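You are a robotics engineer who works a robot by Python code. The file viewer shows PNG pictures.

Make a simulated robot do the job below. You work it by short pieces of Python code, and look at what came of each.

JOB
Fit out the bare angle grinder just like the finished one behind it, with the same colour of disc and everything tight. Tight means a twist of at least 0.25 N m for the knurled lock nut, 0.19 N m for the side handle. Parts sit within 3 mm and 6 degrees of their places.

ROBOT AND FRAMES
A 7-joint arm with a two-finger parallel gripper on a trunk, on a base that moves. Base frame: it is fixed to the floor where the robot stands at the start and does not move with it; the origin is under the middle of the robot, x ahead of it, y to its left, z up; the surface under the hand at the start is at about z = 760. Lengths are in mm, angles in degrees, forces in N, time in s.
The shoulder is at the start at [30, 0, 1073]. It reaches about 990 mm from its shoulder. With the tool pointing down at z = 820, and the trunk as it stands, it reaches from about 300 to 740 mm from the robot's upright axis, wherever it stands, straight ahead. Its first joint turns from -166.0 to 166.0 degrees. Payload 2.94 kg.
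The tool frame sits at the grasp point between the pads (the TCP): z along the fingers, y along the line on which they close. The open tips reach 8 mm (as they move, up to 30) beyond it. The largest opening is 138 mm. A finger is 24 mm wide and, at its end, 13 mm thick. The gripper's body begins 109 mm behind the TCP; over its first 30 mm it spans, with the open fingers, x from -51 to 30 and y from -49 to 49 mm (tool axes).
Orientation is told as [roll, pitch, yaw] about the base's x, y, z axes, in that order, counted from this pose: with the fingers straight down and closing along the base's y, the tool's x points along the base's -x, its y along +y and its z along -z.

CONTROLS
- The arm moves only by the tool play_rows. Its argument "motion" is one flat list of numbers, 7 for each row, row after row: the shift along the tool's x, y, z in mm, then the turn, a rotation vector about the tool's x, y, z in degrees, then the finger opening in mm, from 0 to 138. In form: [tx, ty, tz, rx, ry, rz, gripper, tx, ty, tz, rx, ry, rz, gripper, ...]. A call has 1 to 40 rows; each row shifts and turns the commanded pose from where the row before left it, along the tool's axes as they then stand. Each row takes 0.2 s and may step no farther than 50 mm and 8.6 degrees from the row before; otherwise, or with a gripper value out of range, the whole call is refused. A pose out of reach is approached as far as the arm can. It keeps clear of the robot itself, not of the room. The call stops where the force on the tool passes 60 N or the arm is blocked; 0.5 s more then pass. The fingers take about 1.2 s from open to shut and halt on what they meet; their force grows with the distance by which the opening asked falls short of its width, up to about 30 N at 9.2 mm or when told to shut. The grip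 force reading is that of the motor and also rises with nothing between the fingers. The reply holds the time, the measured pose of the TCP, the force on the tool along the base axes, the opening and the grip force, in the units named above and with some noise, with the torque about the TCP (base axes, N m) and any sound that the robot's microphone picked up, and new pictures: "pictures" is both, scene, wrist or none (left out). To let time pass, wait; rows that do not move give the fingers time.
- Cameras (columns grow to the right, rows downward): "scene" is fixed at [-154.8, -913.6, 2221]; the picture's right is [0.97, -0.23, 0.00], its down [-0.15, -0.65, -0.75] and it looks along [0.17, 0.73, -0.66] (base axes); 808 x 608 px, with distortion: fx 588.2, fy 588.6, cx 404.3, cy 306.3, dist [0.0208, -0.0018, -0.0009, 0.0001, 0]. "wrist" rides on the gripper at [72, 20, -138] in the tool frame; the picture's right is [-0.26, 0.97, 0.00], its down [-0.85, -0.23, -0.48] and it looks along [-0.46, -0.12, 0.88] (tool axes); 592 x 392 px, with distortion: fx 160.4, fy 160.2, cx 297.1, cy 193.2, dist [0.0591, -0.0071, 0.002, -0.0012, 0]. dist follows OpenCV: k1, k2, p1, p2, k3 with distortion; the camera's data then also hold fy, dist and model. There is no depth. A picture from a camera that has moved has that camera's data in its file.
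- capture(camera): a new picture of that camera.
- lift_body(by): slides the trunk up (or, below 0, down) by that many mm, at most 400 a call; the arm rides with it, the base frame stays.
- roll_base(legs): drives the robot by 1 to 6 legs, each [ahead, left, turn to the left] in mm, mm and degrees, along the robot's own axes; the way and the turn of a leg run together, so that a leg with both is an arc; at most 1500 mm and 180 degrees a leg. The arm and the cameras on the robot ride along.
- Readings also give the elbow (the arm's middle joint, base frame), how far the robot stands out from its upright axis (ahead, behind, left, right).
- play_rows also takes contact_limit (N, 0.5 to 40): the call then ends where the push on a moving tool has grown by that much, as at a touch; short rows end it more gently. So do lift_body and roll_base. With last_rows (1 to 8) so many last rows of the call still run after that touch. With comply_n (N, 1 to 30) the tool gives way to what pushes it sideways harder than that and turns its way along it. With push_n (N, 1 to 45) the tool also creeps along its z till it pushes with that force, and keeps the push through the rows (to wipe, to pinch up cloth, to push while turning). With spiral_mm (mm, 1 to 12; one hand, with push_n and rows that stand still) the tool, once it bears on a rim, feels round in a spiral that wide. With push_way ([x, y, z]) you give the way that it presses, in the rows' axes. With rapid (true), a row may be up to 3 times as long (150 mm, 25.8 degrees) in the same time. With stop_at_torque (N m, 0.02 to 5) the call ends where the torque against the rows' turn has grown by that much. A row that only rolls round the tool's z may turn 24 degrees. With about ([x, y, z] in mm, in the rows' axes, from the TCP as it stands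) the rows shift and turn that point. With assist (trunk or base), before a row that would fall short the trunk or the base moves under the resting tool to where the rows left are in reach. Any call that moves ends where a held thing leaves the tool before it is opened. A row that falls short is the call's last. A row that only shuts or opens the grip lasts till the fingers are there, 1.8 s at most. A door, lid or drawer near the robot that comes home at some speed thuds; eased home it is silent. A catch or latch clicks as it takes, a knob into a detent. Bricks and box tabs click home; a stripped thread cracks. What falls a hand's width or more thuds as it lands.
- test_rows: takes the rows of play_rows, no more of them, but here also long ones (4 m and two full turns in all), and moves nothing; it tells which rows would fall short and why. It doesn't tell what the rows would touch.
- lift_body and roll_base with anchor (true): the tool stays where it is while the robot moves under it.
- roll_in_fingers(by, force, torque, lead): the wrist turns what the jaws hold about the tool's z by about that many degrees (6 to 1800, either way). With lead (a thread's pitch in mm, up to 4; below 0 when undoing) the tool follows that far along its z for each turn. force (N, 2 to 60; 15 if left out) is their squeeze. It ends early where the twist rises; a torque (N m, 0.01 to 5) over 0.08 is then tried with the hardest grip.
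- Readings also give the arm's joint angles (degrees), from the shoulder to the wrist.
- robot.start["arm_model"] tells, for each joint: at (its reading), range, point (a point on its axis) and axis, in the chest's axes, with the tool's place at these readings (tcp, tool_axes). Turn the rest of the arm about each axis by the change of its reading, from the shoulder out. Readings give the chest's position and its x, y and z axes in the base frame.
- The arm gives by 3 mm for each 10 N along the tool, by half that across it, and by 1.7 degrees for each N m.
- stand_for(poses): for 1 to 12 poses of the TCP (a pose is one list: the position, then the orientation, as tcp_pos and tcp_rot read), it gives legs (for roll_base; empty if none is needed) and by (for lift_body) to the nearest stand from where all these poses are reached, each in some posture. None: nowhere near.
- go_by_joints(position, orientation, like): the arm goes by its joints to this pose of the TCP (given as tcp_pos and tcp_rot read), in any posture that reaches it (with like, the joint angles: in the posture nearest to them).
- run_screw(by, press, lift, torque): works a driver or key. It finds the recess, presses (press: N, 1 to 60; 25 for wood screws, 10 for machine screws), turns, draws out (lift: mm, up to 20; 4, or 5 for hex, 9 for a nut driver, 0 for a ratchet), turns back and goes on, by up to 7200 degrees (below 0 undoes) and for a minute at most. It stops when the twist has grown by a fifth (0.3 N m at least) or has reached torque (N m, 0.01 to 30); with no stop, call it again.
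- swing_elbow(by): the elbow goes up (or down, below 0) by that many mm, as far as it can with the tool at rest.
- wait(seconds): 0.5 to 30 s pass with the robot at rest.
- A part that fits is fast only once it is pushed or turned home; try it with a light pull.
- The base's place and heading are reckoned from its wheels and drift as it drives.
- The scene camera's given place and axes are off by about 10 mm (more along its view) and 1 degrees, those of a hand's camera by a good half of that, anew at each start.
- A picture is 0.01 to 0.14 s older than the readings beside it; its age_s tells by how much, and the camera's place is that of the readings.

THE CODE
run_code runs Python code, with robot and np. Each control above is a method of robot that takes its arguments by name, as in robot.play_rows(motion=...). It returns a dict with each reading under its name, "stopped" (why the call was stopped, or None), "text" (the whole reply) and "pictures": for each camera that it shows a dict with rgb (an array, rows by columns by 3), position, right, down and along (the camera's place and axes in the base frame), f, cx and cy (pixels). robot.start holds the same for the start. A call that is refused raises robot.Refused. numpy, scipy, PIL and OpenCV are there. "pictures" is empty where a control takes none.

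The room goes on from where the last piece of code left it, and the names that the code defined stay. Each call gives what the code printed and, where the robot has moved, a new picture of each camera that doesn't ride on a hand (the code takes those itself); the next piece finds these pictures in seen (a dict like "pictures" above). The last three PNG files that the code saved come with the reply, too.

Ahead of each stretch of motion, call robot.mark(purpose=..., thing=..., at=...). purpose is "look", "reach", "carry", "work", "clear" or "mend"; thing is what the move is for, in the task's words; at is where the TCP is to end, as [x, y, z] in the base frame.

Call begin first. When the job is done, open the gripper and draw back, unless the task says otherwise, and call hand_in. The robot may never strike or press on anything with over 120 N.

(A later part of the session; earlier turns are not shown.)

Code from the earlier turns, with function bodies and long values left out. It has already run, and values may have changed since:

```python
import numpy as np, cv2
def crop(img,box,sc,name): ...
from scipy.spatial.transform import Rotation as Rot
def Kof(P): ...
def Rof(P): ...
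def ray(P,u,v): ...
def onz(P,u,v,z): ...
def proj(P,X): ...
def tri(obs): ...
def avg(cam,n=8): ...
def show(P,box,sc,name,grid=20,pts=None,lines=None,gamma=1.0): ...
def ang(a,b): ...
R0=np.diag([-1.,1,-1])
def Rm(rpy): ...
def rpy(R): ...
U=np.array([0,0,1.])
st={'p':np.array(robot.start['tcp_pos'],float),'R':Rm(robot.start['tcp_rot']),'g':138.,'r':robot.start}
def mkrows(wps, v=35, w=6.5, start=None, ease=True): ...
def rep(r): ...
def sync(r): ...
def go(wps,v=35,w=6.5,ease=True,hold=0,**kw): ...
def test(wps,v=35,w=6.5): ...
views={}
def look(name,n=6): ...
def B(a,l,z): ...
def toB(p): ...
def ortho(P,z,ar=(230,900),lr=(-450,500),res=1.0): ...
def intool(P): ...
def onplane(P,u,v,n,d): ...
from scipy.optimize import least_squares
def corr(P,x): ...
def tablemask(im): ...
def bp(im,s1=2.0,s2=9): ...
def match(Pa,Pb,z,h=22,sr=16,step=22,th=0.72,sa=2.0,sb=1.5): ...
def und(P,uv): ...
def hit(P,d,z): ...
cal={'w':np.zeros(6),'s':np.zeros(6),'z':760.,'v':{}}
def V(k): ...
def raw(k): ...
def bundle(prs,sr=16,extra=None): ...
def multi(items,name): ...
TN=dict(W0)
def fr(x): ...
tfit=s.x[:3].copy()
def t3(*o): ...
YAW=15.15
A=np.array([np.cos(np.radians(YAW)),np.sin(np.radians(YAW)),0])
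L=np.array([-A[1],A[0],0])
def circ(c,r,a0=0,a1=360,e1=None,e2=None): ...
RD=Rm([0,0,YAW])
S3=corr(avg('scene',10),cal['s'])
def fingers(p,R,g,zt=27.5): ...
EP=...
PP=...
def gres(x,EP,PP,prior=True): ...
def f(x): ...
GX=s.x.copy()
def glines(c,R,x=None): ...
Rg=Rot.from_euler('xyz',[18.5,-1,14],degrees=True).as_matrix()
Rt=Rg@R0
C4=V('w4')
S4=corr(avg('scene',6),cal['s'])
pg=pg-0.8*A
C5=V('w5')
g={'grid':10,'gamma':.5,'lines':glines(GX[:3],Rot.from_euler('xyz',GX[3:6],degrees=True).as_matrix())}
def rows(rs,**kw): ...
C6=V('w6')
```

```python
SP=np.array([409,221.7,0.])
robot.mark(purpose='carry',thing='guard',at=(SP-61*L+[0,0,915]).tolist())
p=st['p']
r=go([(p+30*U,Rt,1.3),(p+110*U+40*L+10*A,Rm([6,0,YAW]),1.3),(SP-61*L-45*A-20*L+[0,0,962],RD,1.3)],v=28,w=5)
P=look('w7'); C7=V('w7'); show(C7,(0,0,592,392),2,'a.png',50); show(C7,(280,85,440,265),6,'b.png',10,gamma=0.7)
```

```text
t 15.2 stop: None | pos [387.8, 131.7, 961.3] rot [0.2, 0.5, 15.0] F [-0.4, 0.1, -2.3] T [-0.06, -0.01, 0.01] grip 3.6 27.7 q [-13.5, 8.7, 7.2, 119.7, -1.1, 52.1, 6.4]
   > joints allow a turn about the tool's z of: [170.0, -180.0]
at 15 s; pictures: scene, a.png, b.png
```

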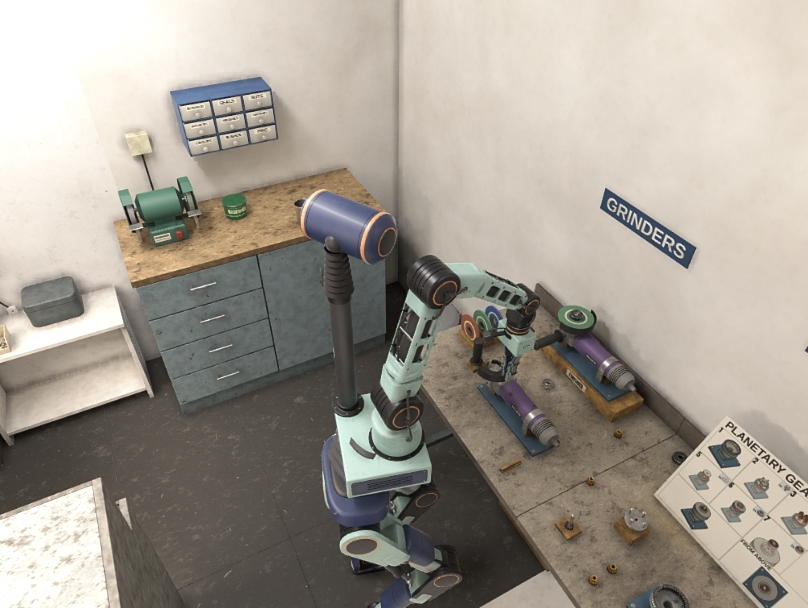

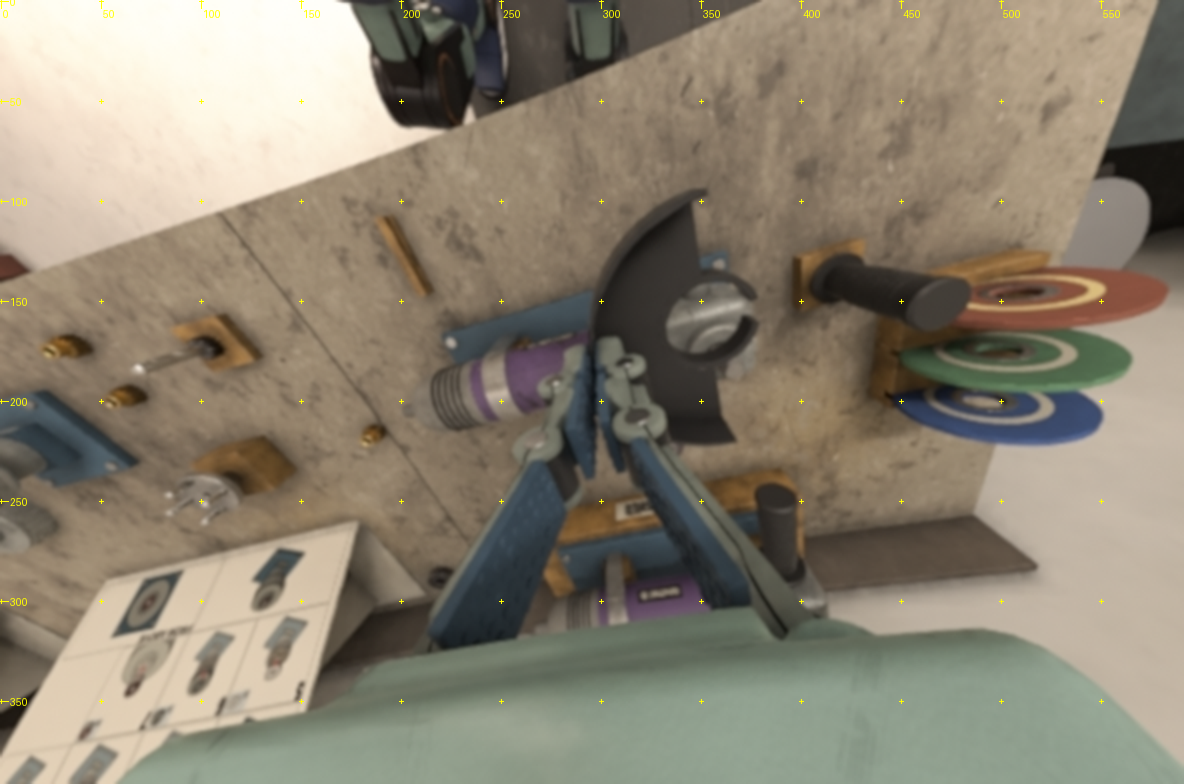

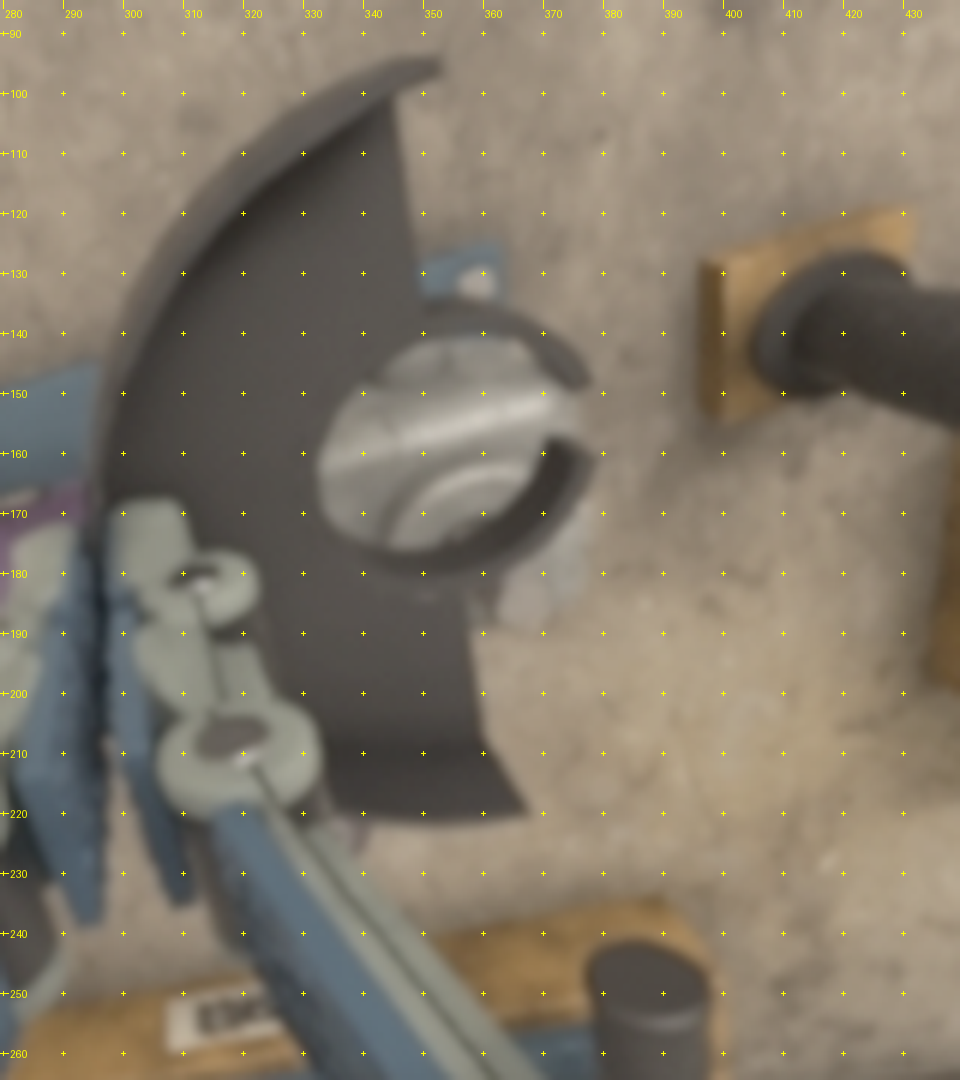

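```python
prs=[('S','w0'),('S','w1'),('S','w2'),('w1','w0'),('w2','w1'),('S','w3'),('w2','w3'),('w3','w4'),('w3','w5'),('S','w4'),('S','w5'),('S','w7'),('w1','w7'),('w3','w7'),('w4','w7')]
bundle(prs,sr=6,extra=lambda:(cal['w'][:3]-tfit)/1.0)
C3=V('w3');C5=V('w5');C7=V('w7');S3=dict(V('S'),rgb=S3['rgb'])
TC=corr(TN,cal['w']); print(TC['position'])
EP=[(C3 if e[0]['f']<200 else S3,)+e[1:] for e in EP]; PP=[(C3 if e[0]['f']<200 else S3,)+e[1:] for e in PP]
T7=dict(TC,rgb=C7['rgb'])
EP7=[(T7,'wo',[(295,160),(297,144),(303,129.5),(312,116),(325,104),(340,95.7)]),(T7,'wi',[(297.5,160),(302,140),(312,123),(325,110.3)]),(T7,'ri',[(349,180.3),(362,177),(371,168.5),(358,140.7)]),(T7,'ro',[(357,134),(367,138),(374,143.3),(366,179.3),(374.5,169.5)]),(T7,'rb',[(332.5,163),(337,151),(338,173.3),(348,176.2),(360,172.7),(368,164)])]
PP7=[(T7,'e0',(353.3,93.6)),(T7,'e1',(367.8,220.5)),(T7,'f0',(345.2,99.8)),(T7,'f1',(360.2,207.5)),(T7,'r0',(349.7,133.7)),(T7,'r1',(357.3,182.7))]
PP5=[(C5,'e0',(356.7,93.7)),(C5,'e1',(369,221.3)),(C5,'f0',(348.3,100.3)),(C5,'f1',(360.8,208.6)),(C5,'r0',(352,134.2)),(C5,'r1',(358.3,183.3))]
def f(x):
    R=Rot.from_euler('xyz',x[3:6],degrees=True).as_matrix(); t=np.hypot(R[2,0],R[2,1])
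    return np.r_[gres(x[:12],EP,PP+PP5),(x[6]-63)*1,(x[2]-x[6]*t-3*R[2,2]-760)*.3,(x[2]-x[10]*t-x[11]*R[2,2]-760)*.5,gres(np.r_[x[12:],x[6:12]],EP7,PP7)]
s=least_squares(f,np.r_[GX,0,61,36,180,0,180],loss='soft_l1'); print(s.x,s.fun); GH=np.r_[s.x[12:],s.x[6:12]]
RgH=Rot.from_euler('xyz',GH[3:6],degrees=True).as_matrix()
print('slot',[RgH.T@(onplane(T7,*uv,RgH[:,2],RgH[:,2]@GH[:3])-GH[:3]) for uv in [(378,148.3),(378.8,160.5)]])
Cs={k:V(k) for k in('S','w0','w1','w7')}
print('spindle top',*t3(('S',502.2,362),('w0',262,234.5),('w1',328,218.5)))
def collar(c,zc=873,r=20): return [circ([c[0],c[1],zc],r),circ([c[0],c[1],zc-16],r),circ([c[0],c[1],901],6),circ([c[0],c[1],zc+4],6)]
g={'grid':10,'lines':collar(SP)}
multi([(Cs['S'],(485,352,520,387),14,g),(Cs['w1'],(305,188,345,228),12,g),(Cs['w0'],(250,212,280,242),16,g)],'a.png')
multi([(C7,(325,130,385,195),10,g),(T7,(280,85,400,235),5,{'grid':10,'gamma':.6,'lines':glines(GH[:3],RgH,GH)})],'b.png')
```

```text
S w0 212 [0.24 0.21]
S w1 238 [0.17 0.14]
S w2 118 [0.14 0.12]
w1 w0 203 [0.23 0.18]
w2 w1 77 [0.13 0.13]
S w3 52 [0.13 0.19]
w2 w3 48 [0.17 0.11]
w3 w4 49 [0.11 0.1 ]
w3 w5 34 [0.15 0.12]
S w4 141 [0.12 0.14]
S w5 106 [0.13 0.15]
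S w7 262 [0.16 0.17]
w1 w7 168 [0.14 0.12]
w3 w7 57 [0.2  0.13]
w4 w7 97 [0.19 0.11]
w [ 1.19  1.62  9.03 -0.19 -0.8   0.34] [0.74 0.87 0.78 0.03 0.03 0.05] 
s [-7.2   8.5  -4.88  0.18 -0.23 -1.01] 
z 759.1169679003747 0.7316115516174617
{'w0': array([ 0.02, -0.15, -0.26,  0.05, -0.07,  0.01]), 'w1': array([-0.2 ,  0.34,  0.43, -0.06,  0.07,  0.03]), 'w2': array([ 0.  , -0.67,  0.53,  0.04,  0.08,  0.03]), 'w3': array([-0.17,  0.11, -1.07,  0.03,  0.01, -0.06]), 'w4': array([ 0.78,  0.67, -0.06, -0.01,  0.05,  0.01]), 'w5': array([-0.3 ,  0.19,  0.42, -0.02, -0.05,  0.02]), 'w7': array([-0.08, -0.51,  0.08, -0.02, -0.12, -0.03])}
[  66.38   19.64 -130.82]
[315.93  62.01 782.83  19.81  -2.16  13.62  62.16  59.76  24.51  21.15
  26.01  11.72  -1.    62.43  41.31 181.42   6.96 180.55] [ 0.35  0.39  0.75  0.24  0.07 -0.34 -0.71  1.19  1.25  2.01  1.11  0.18
 -0.3   0.35  0.09  0.76  0.84  0.64  0.62  1.7   0.57  0.66  0.7  -0.22
 -0.58 -0.76 -0.53 -0.25 -0.82 -0.59 -2.19 -2.63  0.14  0.05 -0.17 -0.04
 -1.88 -1.03 -0.92 -1.34 -1.12  0.89  0.49 -0.23  0.61 -0.98 -0.55  1.63
 -0.13  0.33 -0.16 -0.03  0.59 -0.27 -1.03 -0.89 -0.44  0.98 -0.2  -2.07
  0.29 -0.52  0.38  2.97 -0.34  0.43 -0.84 -0.35  1.47 -0.13  0.87  1.05
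  1.25  0.9   0.06 -0.14  0.18 -0.05 -0.6   1.18  0.47  0.36 -0.33  1.19
 -0.54 -0.4   0.51 -0.54 -0.23 -2.48  0.36 -0.39 -0.52 -0.2  -2.1  -2.49
 -0.32  0.39 -0.   -0.38  0.09  0.87  0.3   2.55 -0.8   0.12]
slot [array([-6.6 , 25.67, -0.  ]), array([ 6.43, 25.49, -0.  ])]
spindle top [409.02 221.83 900.64] [0.5, 1.4, 1.0]
at 15 s; pictures: a.png, b.png
```

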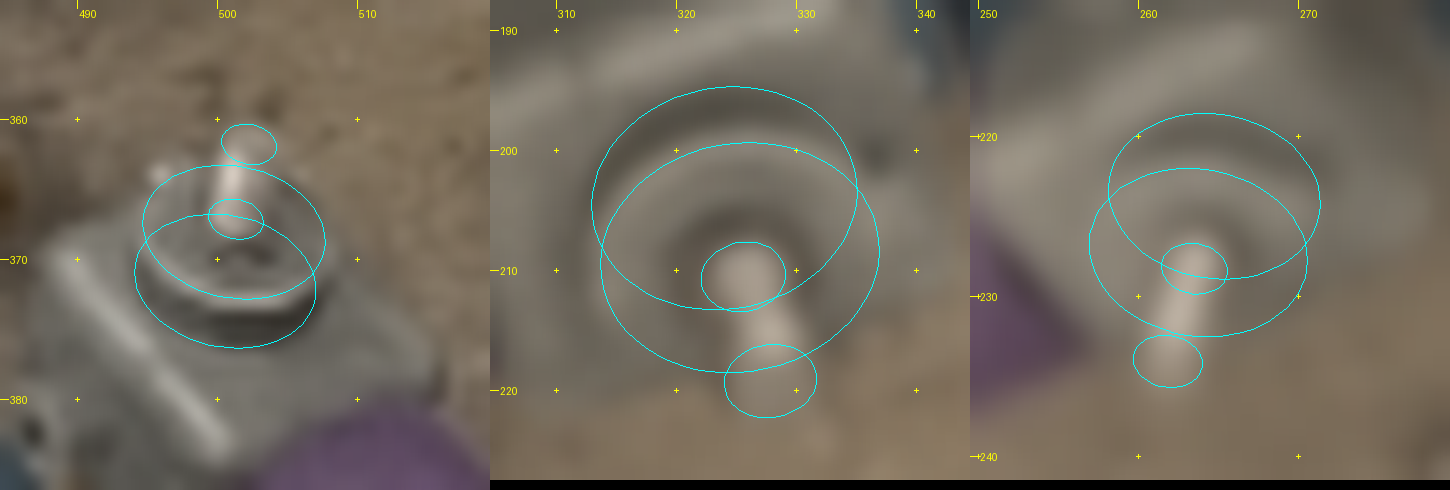

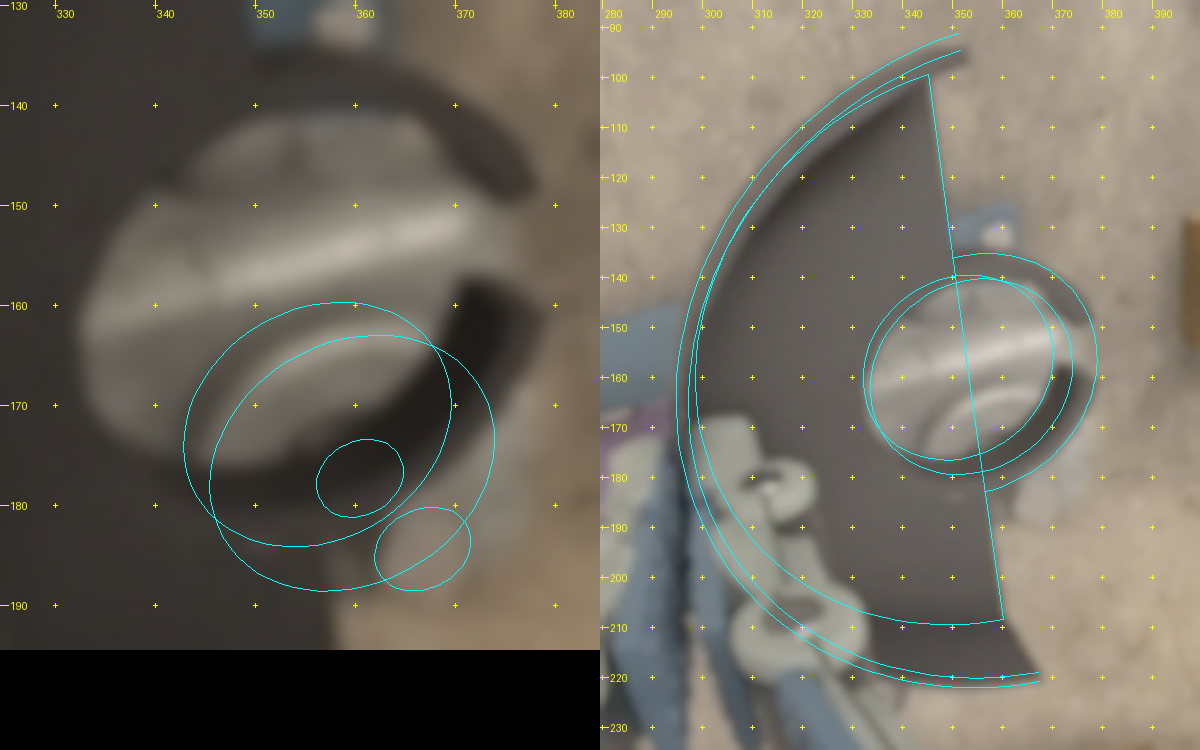

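```python
EPb=[(C3,'wo',[(357.2,150),(358,165),(362,178),(372,191),(390,203.5),(410,210),(425,212),(359,135)]),EP[1],EP[2],(C3,'ro',[(440,165.3),(455,159.5),(467,149.5)]),(C3,'rb',[(420,158.7),(440,155.5),(455,145),(460,119)]),(C3,'ri',[(404.5,146),(410,130.5),(420,121.5)]),EP[5]]
PPb=[p for p in PP+PP5 if p[1]!='r0']
EP7b=[(T7,'wo',[(295,160),(297,144),(350,222)]),EP7[1],(T7,'ri',[(349,180.3),(362,177),(371,168.5),(358,140.7),(332.5,163),(337,151)]),(T7,'ro',[(366,179.3),(374.5,169.5)]),(T7,'rb',[(338,173.3),(348,176.2),(360,172.7),(368,164)])]
PP7b=[p for p in PP7 if p[1]!='r0']
def f(x):
    R=Rot.from_euler('xyz',x[3:6],degrees=True).as_matrix(); t=np.hypot(R[2,0],R[2,1])
    return np.r_[gres(x[:12],EPb,PPb),(x[6]-63)*.5,(x[2]-x[6]*t-3*R[2,2]-760)*.3,(x[2]-x[10]*t-x[11]*R[2,2]-760)*.5,gres(np.r_[x[12:],x[6:12]],EP7b,PP7b)]
s=least_squares(f,np.r_[GX,0,61,36,180,0,180],loss='soft_l1'); print(s.x,s.fun); GH=np.r_[s.x[12:],s.x[6:12]]
print(0.6*np.sqrt(np.diag(np.linalg.inv(s.jac.T@s.jac))))
RgH=Rot.from_euler('xyz',GH[3:6],degrees=True).as_matrix()
Rb=Rot.from_euler('xyz',s.x[3:6],degrees=True).as_matrix()
v=views['w6']; print('from bench pose',v['R'].T@(s.x[:3]-v['tcp']),Rot.from_matrix(v['R'].T@Rb).as_euler('xyz',degrees=True))
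show(T7,(280,85,400,235),7,'a.png',10,gamma=.6,lines=glines(GH[:3],RgH,GH))
```

```text
[316.2   62.18 782.46  19.14  -1.99  13.75  61.97  60.3   24.85  21.91
  25.7   13.78  -1.36  62.26  40.81 181.49   4.34 179.95] [ 0.83  0.74  0.96  0.3   0.01 -0.41 -0.75  1.77  0.11 -0.03  0.72  0.8
  0.56 -0.26  0.96 -0.01  0.16  0.23 -0.24  0.19 -0.27 -0.21  0.35  0.37
  0.   -0.06  0.25 -0.08 -1.1  -0.18 -0.58 -0.3  -0.77  0.89  0.25 -0.54
  0.41 -0.61 -0.29  0.13 -0.01 -0.18  0.67 -0.12 -0.64 -0.1  -0.2   0.9
 -0.4  -2.33  0.23 -0.25 -0.48  0.24 -0.51 -0.24  0.49  0.33  1.71  0.1
 -0.37  0.47  0.61  0.24  0.13 -0.43 -0.5  -0.56  0.35 -0.29  0.81 -0.27
 -0.1  -0.24 -0.01  0.1  -1.71 -0.45 -0.47  0.31 -0.07 -0.74 -0.03  0.56
 -0.88 -0.02]
[0.27 0.73 0.96 0.6  0.5  0.39 0.5  0.52 0.74 0.21 0.35 0.81 0.59 0.4
 1.56 0.77 1.17 0.43]
from bench pose [ 0.9  59.5  37.04] [-179.47    0.71  179.92]
at 15 s; pictures: a.png
```

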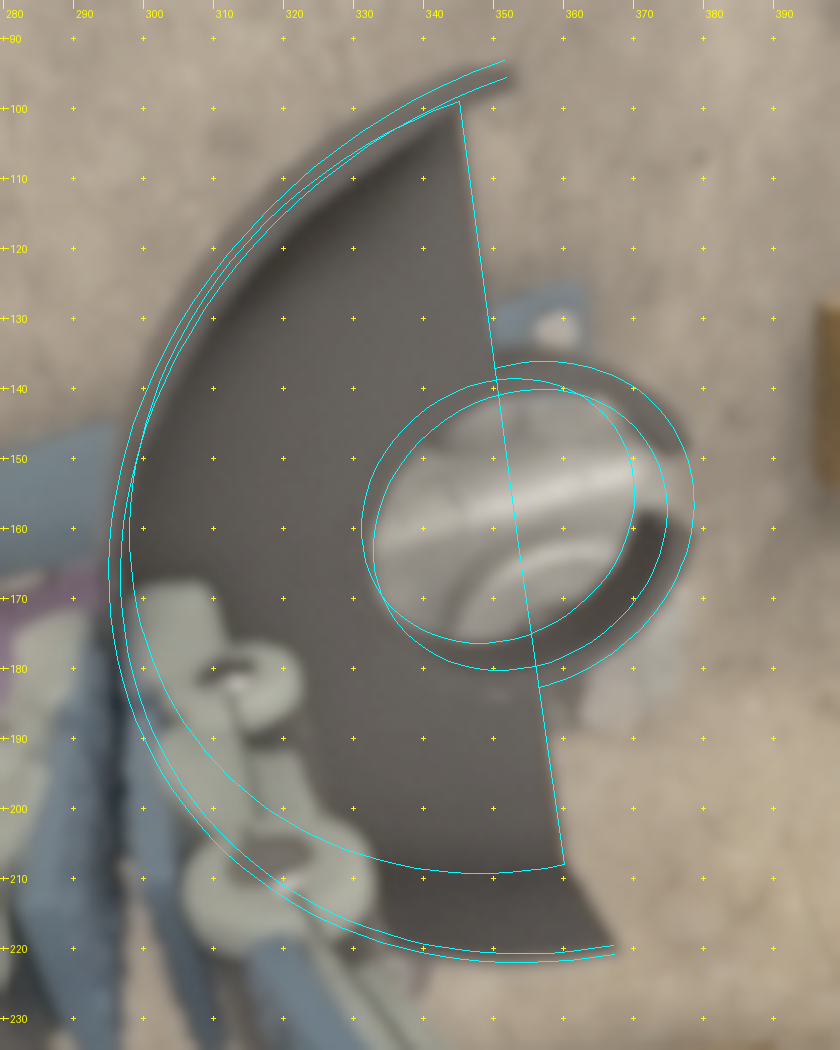

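```python
SP=np.array([408.6,221.4,0.])
sync(st['r'])
pt=SP-61.5*L
r=go([(pt+[0,0,962],RD,1.3),(pt+[0,0,932],RD,1.3)],v=16)
P=look('w8'); C8=V('w8')
v=views['w8']; cg=v['tcp']+v['R']@[-.3,61.5,38.5]; print(cg)
S8=dict(V('S'),rgb=avg('scene',6)['rgb'])
multi([(C8,(322,125,387,190),11,{'grid':10,'lines':collar(SP,872,20.5),'gamma':.8}),(C8,(322,125,387,190),11,{'grid':10,'gamma':.8})],'a.png')
show(S8,(470,330,540,400),10,'b.png',10,gamma=.7)
```

```text
t 17.0 stop: None | pos [423.9, 161.8, 932.9] rot [0.1, -0.4, 15.1] F [0.3, -0.2, -0.7] T [-0.06, 0.01, 0.01] grip 3.6 27.5 q [-15.6, 17.1, 7.6, 114.0, -3.0, 48.8, 9.7]
   > joints allow a turn about the tool's z of: [220.0, -230.0]
[408.41 221.39 894.51]
at 17 s; pictures: scene, a.png, b.png
```

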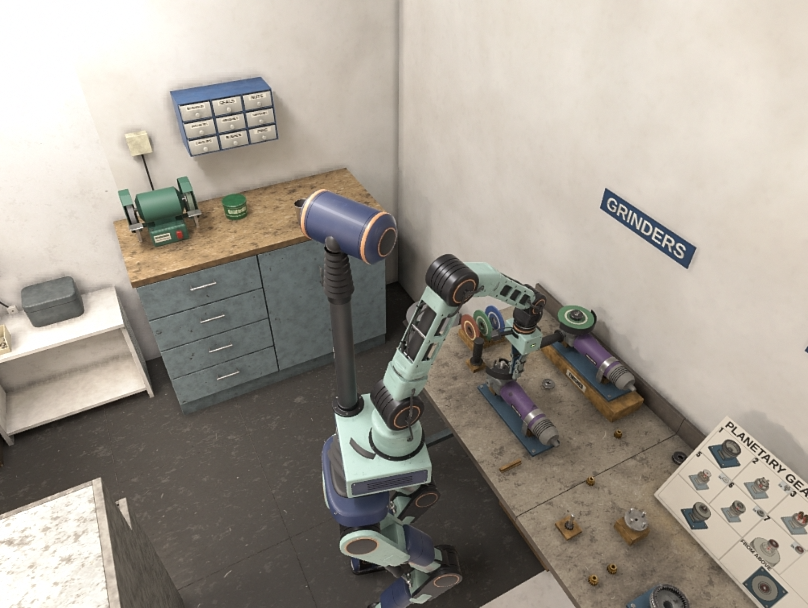

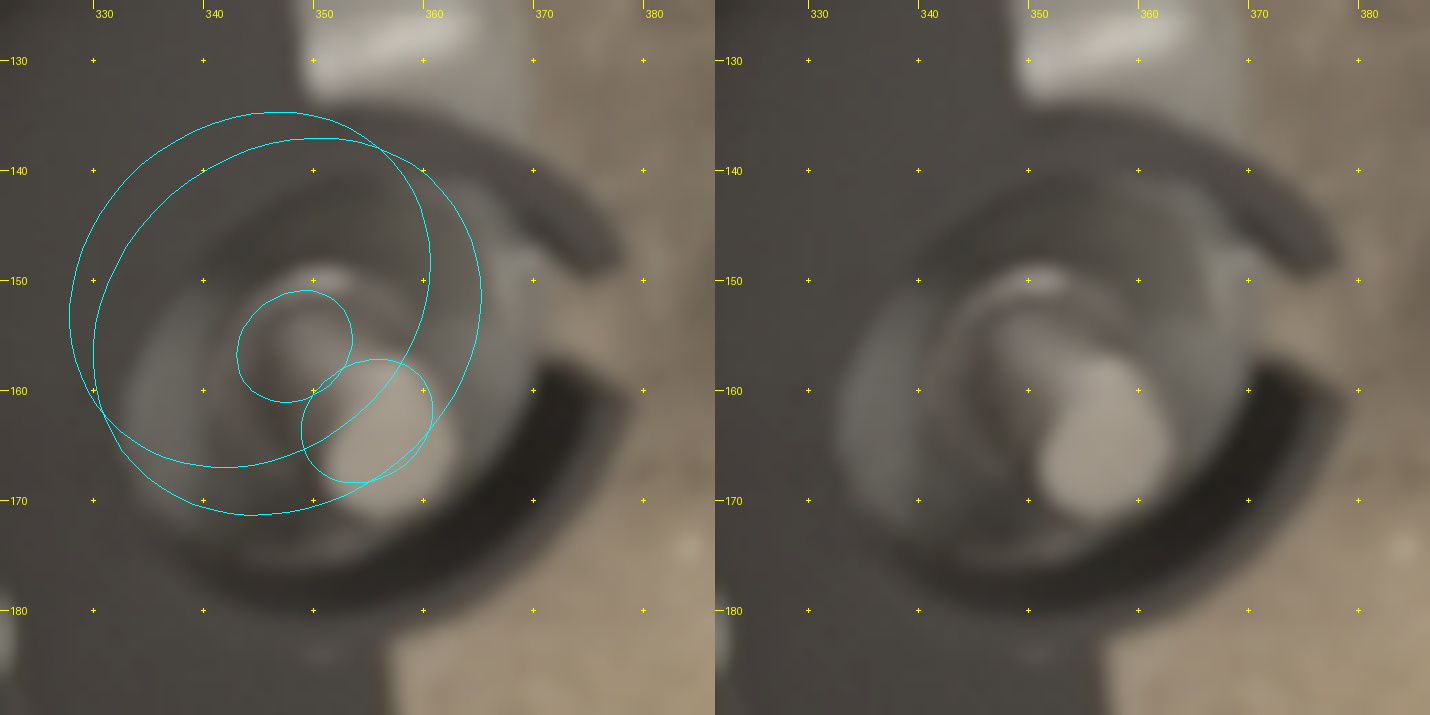

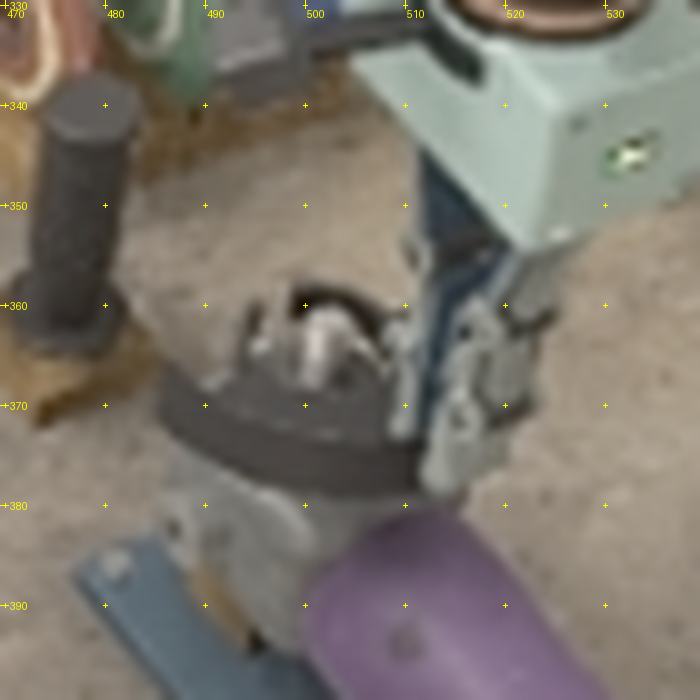

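```python
def fixview(k,refs=('S','w1','w7'),sr=6):
    for it in range(2):
        o=[]
        for a in refs:
            m=match(V(a),V(k),cal['z'],sr=sr)
            if len(m): o.append((hit(V(a),und(raw(a),m[:,:2]),cal['z']),und(raw(k),m[:,2:])))
        X=np.vstack([a for a,b in o]);d=np.vstack([b for a,b in o]); C=corr(views[k],cal['w'])
        s=least_squares(lambda x:np.r_[(hit(corr(C,x),d,cal['z'])-X)[:,:2].ravel(),x/[2,2,2,.3,.3,.3]],np.zeros(6),loss='soft_l1',f_scale=.6)
        cal['v'][k]=s.x
    print(k,len(X),s.x,np.median(np.abs(s.fun)))
fixview('w8'); C8=V('w8')
print('spindle top',*t3(('S',502.2,362),('w0',262,234.5),('w1',328,218.5),('w7',366.5,184.8),('w8',357,165)))
print('spindle top',*t3(('w1',328,218.8),('w7',366.5,184.8),('w8',357,165)))
def toolpose(C):
    R=Rof(C).T@Rof(TC); return C['position']-R@TC['position'],R
p,R=toolpose(C8); print(p,rpy(R),p+R@[-.3,61.5,38.5],p+R@[-.3,61.5,52.5])
for z in (898,901,904): print(z,onz(C8,357,165,z),onz(V('w1'),328,218.8,z),onz(V('S'),502.2,362,z))
for z in (874,878,882): print(z,onz(C8,351,159,z),onz(V('w1'),325.6,210.3,z),onz(V('S'),501.6,367.3,z))
Q=dict(C8); a=C8['rgb'].astype(float); Q['rgb']=np.clip((a-45)*3,0,255).astype('u1')
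show(Q,(322,125,387,190),14,'a.png',10,lines=[circ([409.6,222.3,877],11),circ([409.6,222.3,902],6),circ([409.6,222.3,872],21)])
```

```text
w8 645 [-1.31 -1.1  -0.17  0.12 -0.12 -0.06] 0.13054188255129873
spindle top [409.28 221.86 900.58] [0.6, 1.2, 1.2, 0.5, 0.4]
spindle top [410.19 222.53 898.76] [0.4, 0.3, 0.4]
[423.17 160.59 932.11] [-0.02 -0.29 15.13] [407.6  220.07 893.59] [407.67 220.09 879.6 ]
898 [410.36 223.19 898.  ] [410.43 222.37 898.  ] [409.79 223.63 898.  ]
901 [409.32 222.08 901.  ] [408.07 221.96 901.  ] [408.48 221.02 901.  ]
904 [408.28 220.96 904.  ] [405.71 221.55 904.  ] [407.18 218.42 904.  ]
874 [411.14 223.8  874.  ] [410.53 222.09 874.  ] [410.84 223.54 874.  ]
878 [409.91 222.49 878.  ] [407.7  221.61 878.  ] [409.13 220.13 878.  ]
882 [408.68 221.19 882.  ] [404.88 221.13 882.  ] [407.42 216.73 882.  ]
at 17 s; pictures: a.png
```

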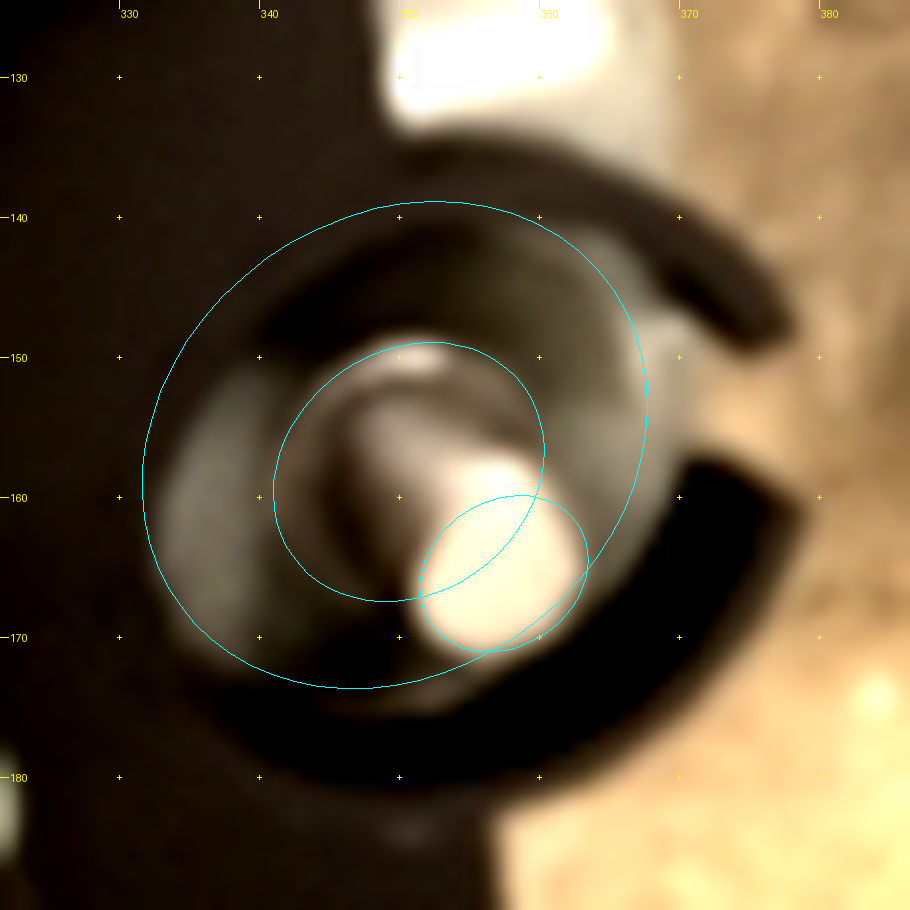

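```python
SP=np.array([409.7,222.3,0.])
sync(st['r']); p=st['p']; Rk=st['R']
r=go([(p+[2,2.1,-4],Rk,1.3),(p+[2,2.1,-27],Rk,1.3)],v=3.5,ease=False,contact_limit=4)
P=look('w9'); fixview('w9'); C9=V('w9'); print(toolpose(C9)[0])
S8=dict(V('S'),rgb=avg('scene',6)['rgb'])
multi([(C9,(280,85,400,235),6,{'grid':10,'gamma':.7}),(S8,(470,330,540,400),10,{'grid':10,'gamma':.7})],'a.png')
```

```text
t 18.5 stop: stopped in row 5: the force on the tool changed by as much as was asked; the commanded pose now lies on the row's line, as far along as the tool got | pos [426.0, 162.6, 923.9] rot [0.1, -0.4, 15.1] F [0.8, -1.4, -0.3] T [-0.03, 0.01, -0.02] grip 3.6 27.5 q [-15.9, 18.2, 7.5, 113.9, -3.3, 47.8, 10.1]
   > joints allow a turn about the tool's z of: [220.0, -230.0]
   > stopped in row 5: the force on the tool changed by as much as was asked; the commanded pose now lies on the row's line, as far along as the tool got
w9 634 [-0.19 -0.44  0.58  0.08  0.02 -0.14] 0.13633638367196
[425.34 162.91 923.89]
at 19 s; pictures: scene, a.png
```

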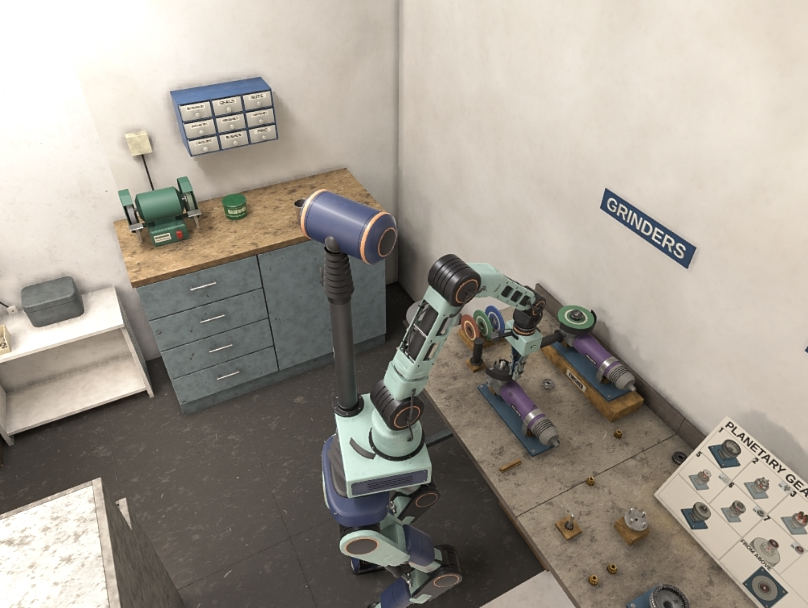

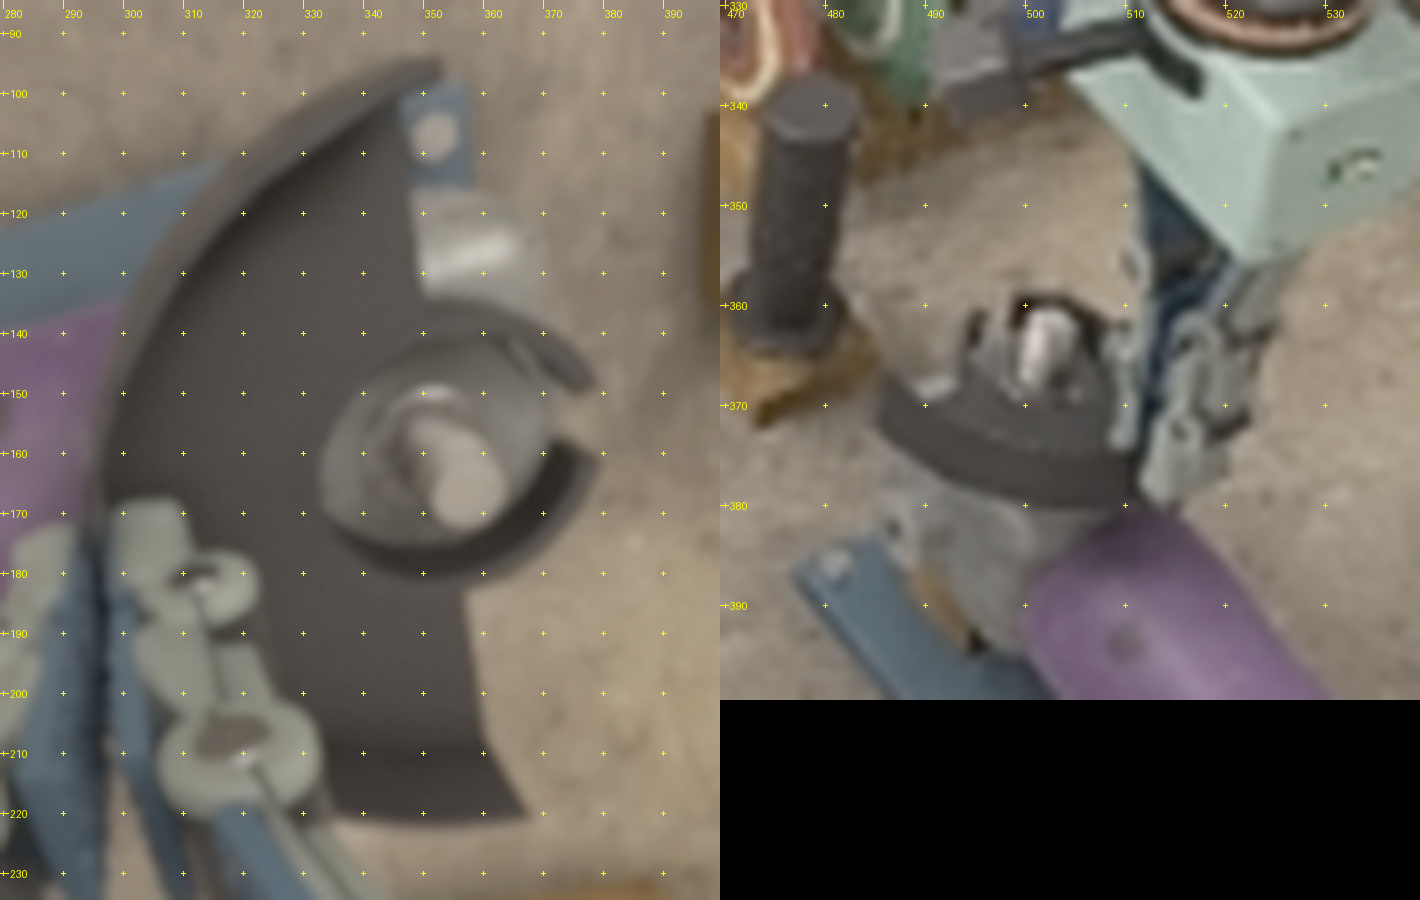

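```python
def enh(C,lo=40,k=3):
    Q=dict(C); Q['rgb']=np.clip((C['rgb'].astype(float)-lo)*k,0,255).astype('u1'); return Q
P=look('w9',16); C9=V('w9')
p,R=toolpose(C9); cg=p+R@[-.3,61.5,38.5]; print(cg)
multi([(enh(C9,30,2.6),(325,130,385,188),12,{'grid':10}),(enh(C9,30,2.6),(325,130,385,188),12,{'grid':10,'lines':[circ(SP+877*U,11),circ(SP+901*U,6),circ(SP+872*U,21),circ(cg,22)]})],'a.png')
print(onz(C9,357.7,166.3,900.5),onz(C9,351.6,160,876))
```

```text
[409.77 222.37 885.34]
[410.16 222.42 900.5 ] [411.33 223.59 876.  ]
at 19 s; pictures: a.png
```

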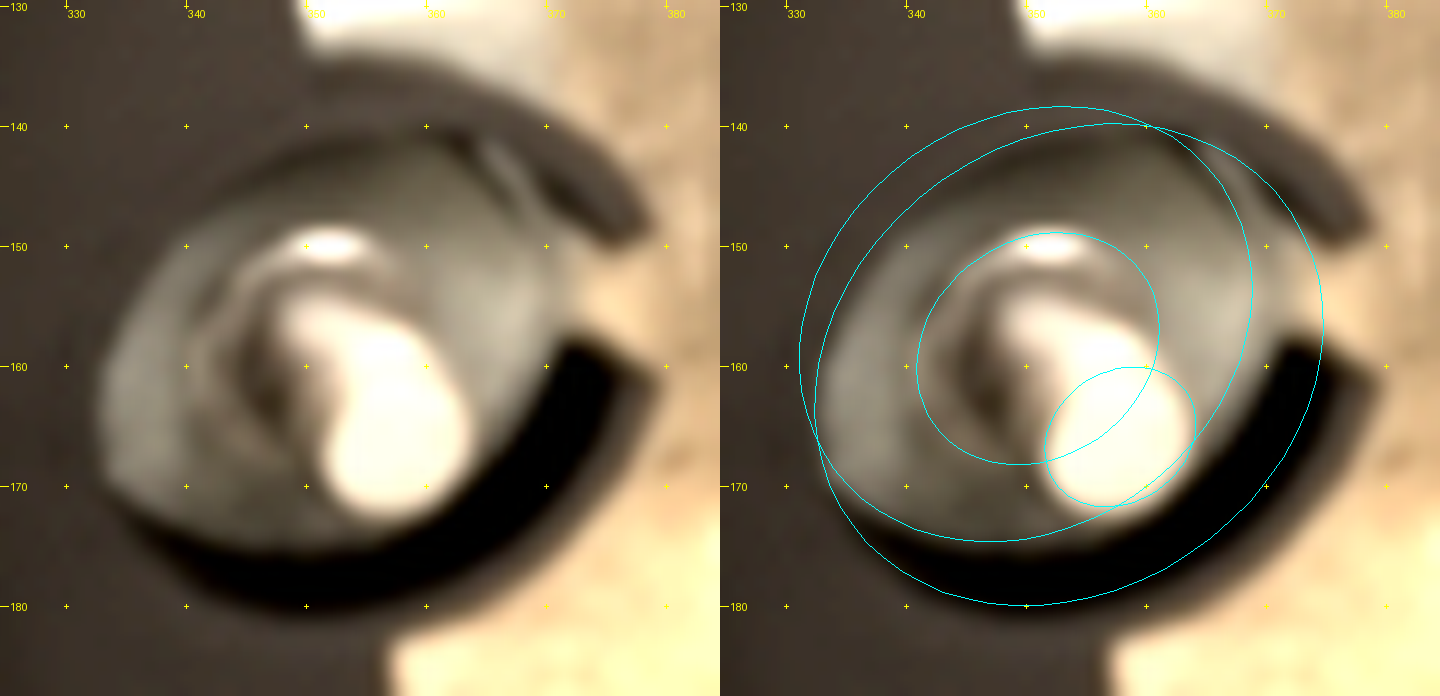

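```python
p=st['p']; Rk=st['R']
r=go([(p+[.7,-.9,-1],Rk,1.3),(p+[.7,-.9,-19],Rk,1.3)],v=2,ease=False,contact_limit=7)
P=look('w10',10); fixview('w10'); C9=V('w10'); print(toolpose(C9)[0])
S8=dict(V('S'),rgb=avg('scene',6)['rgb'])
multi([(enh(C9,20,2),(305,110,400,210),8,{'grid':10}),(S8,(470,330,540,400),10,{'grid':10,'gamma':.7})],'a.png')
```

```text
t 20.9 stop: stopped in row 10: the force on the tool changed by as much as was asked; the commanded pose now lies on the row's line, as far along as the tool got | pos [427.0, 161.3, 910.0] rot [0.0, -0.4, 15.2] F [-0.2, -3.3, 0.9] T [-0.05, -0.04, 0.04] grip 3.6 27.5 q [-15.9, 19.5, 7.4, 114.7, -3.6, 45.7, 10.2]
   > joints allow a turn about the tool's z of: [220.0, -230.0]
   > heard: snap
   > stopped in row 10: the force on the tool changed by as much as was asked; the commanded pose now lies on the row's line, as far along as the tool got
w10 615 [-0.37  0.36 -0.33  0.12 -0.05 -0.04] 0.13911640190713115
[424.83 161.44 910.62]
at 21 s; pictures: scene, a.png
```

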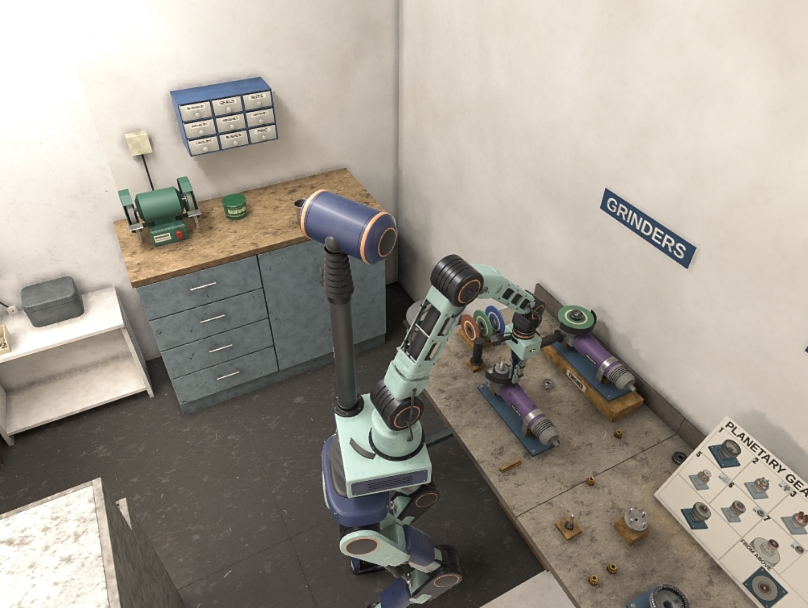

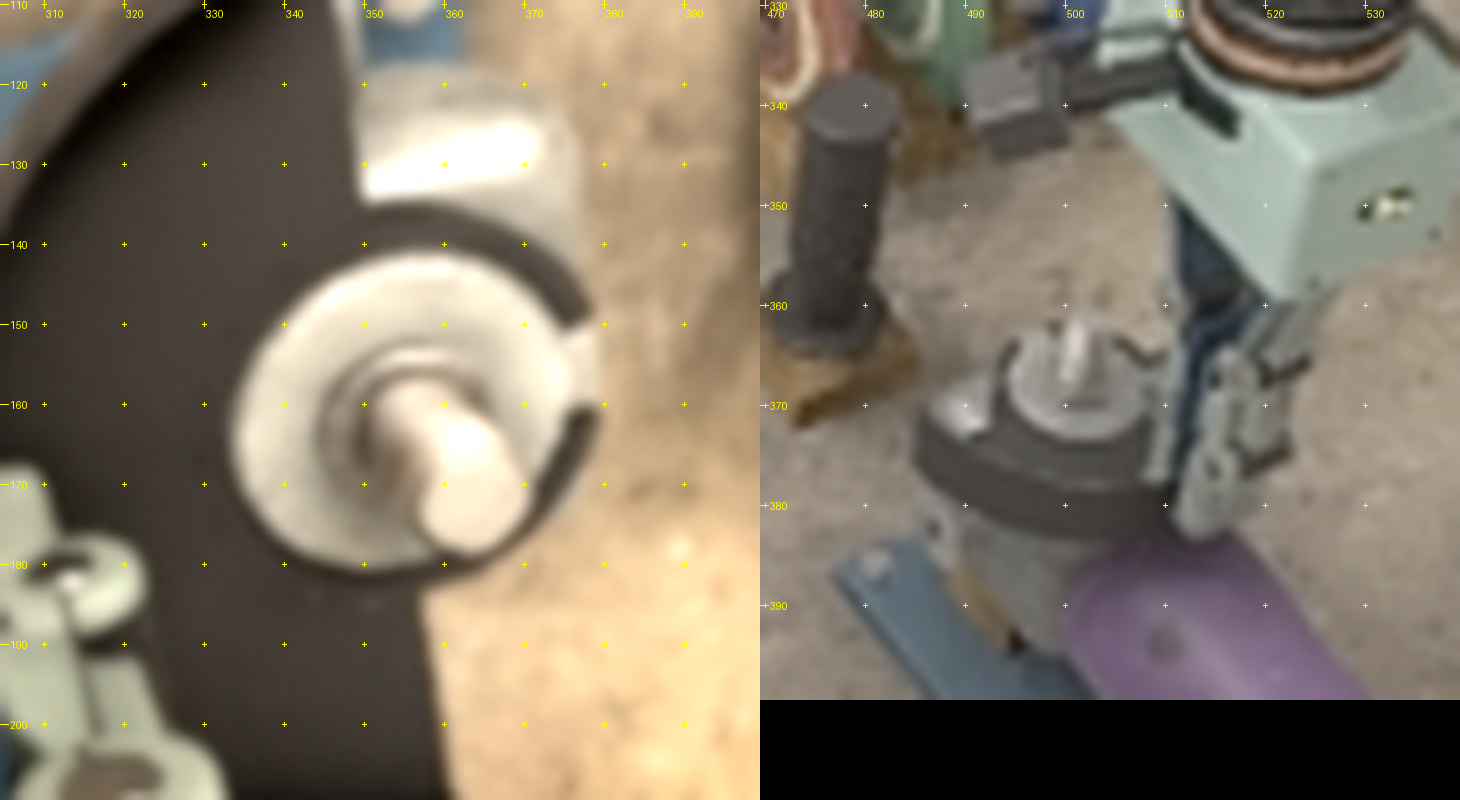

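```python
robot.mark(purpose='work',thing='guard',at=st['p'].tolist())
r=rows([[0,0,-1,0,0,0,1.3]]*3,contact_limit=6)
Cs={k:V(k) for k in views}; Cs['S']=V('S')
show(Cs['w7'],(385,110,592,235),7,'a.png',10,gamma=.8)
show(Cs['w1'],(355,135,520,245),8,'b.png',10,gamma=.8)
show(Cs['w8'],(380,60,592,220),6,'c.png',10,gamma=.8)
```

```text
t 22.2 stop: stopped in row 3: the force on the tool changed by as much as was asked; the commanded pose now lies on the row's line, as far along as the tool got | pos [427.0, 161.3, 910.0] rot [0.1, -0.3, 15.2] F [2.0, -2.9, -2.1] T [-0.05, -0.08, 0.04] grip 3.6 27.6 q [-15.9, 19.5, 7.4, 114.8, -3.6, 45.7, 10.1]
   > joints allow a turn about the tool's z of: [220.0, -230.0]
   > stopped in row 3: the force on the tool changed by as much as was asked; the commanded pose now lies on the row's line, as far along as the tool got
at 22 s; pictures: scene, a.png, b.png, c.png
```

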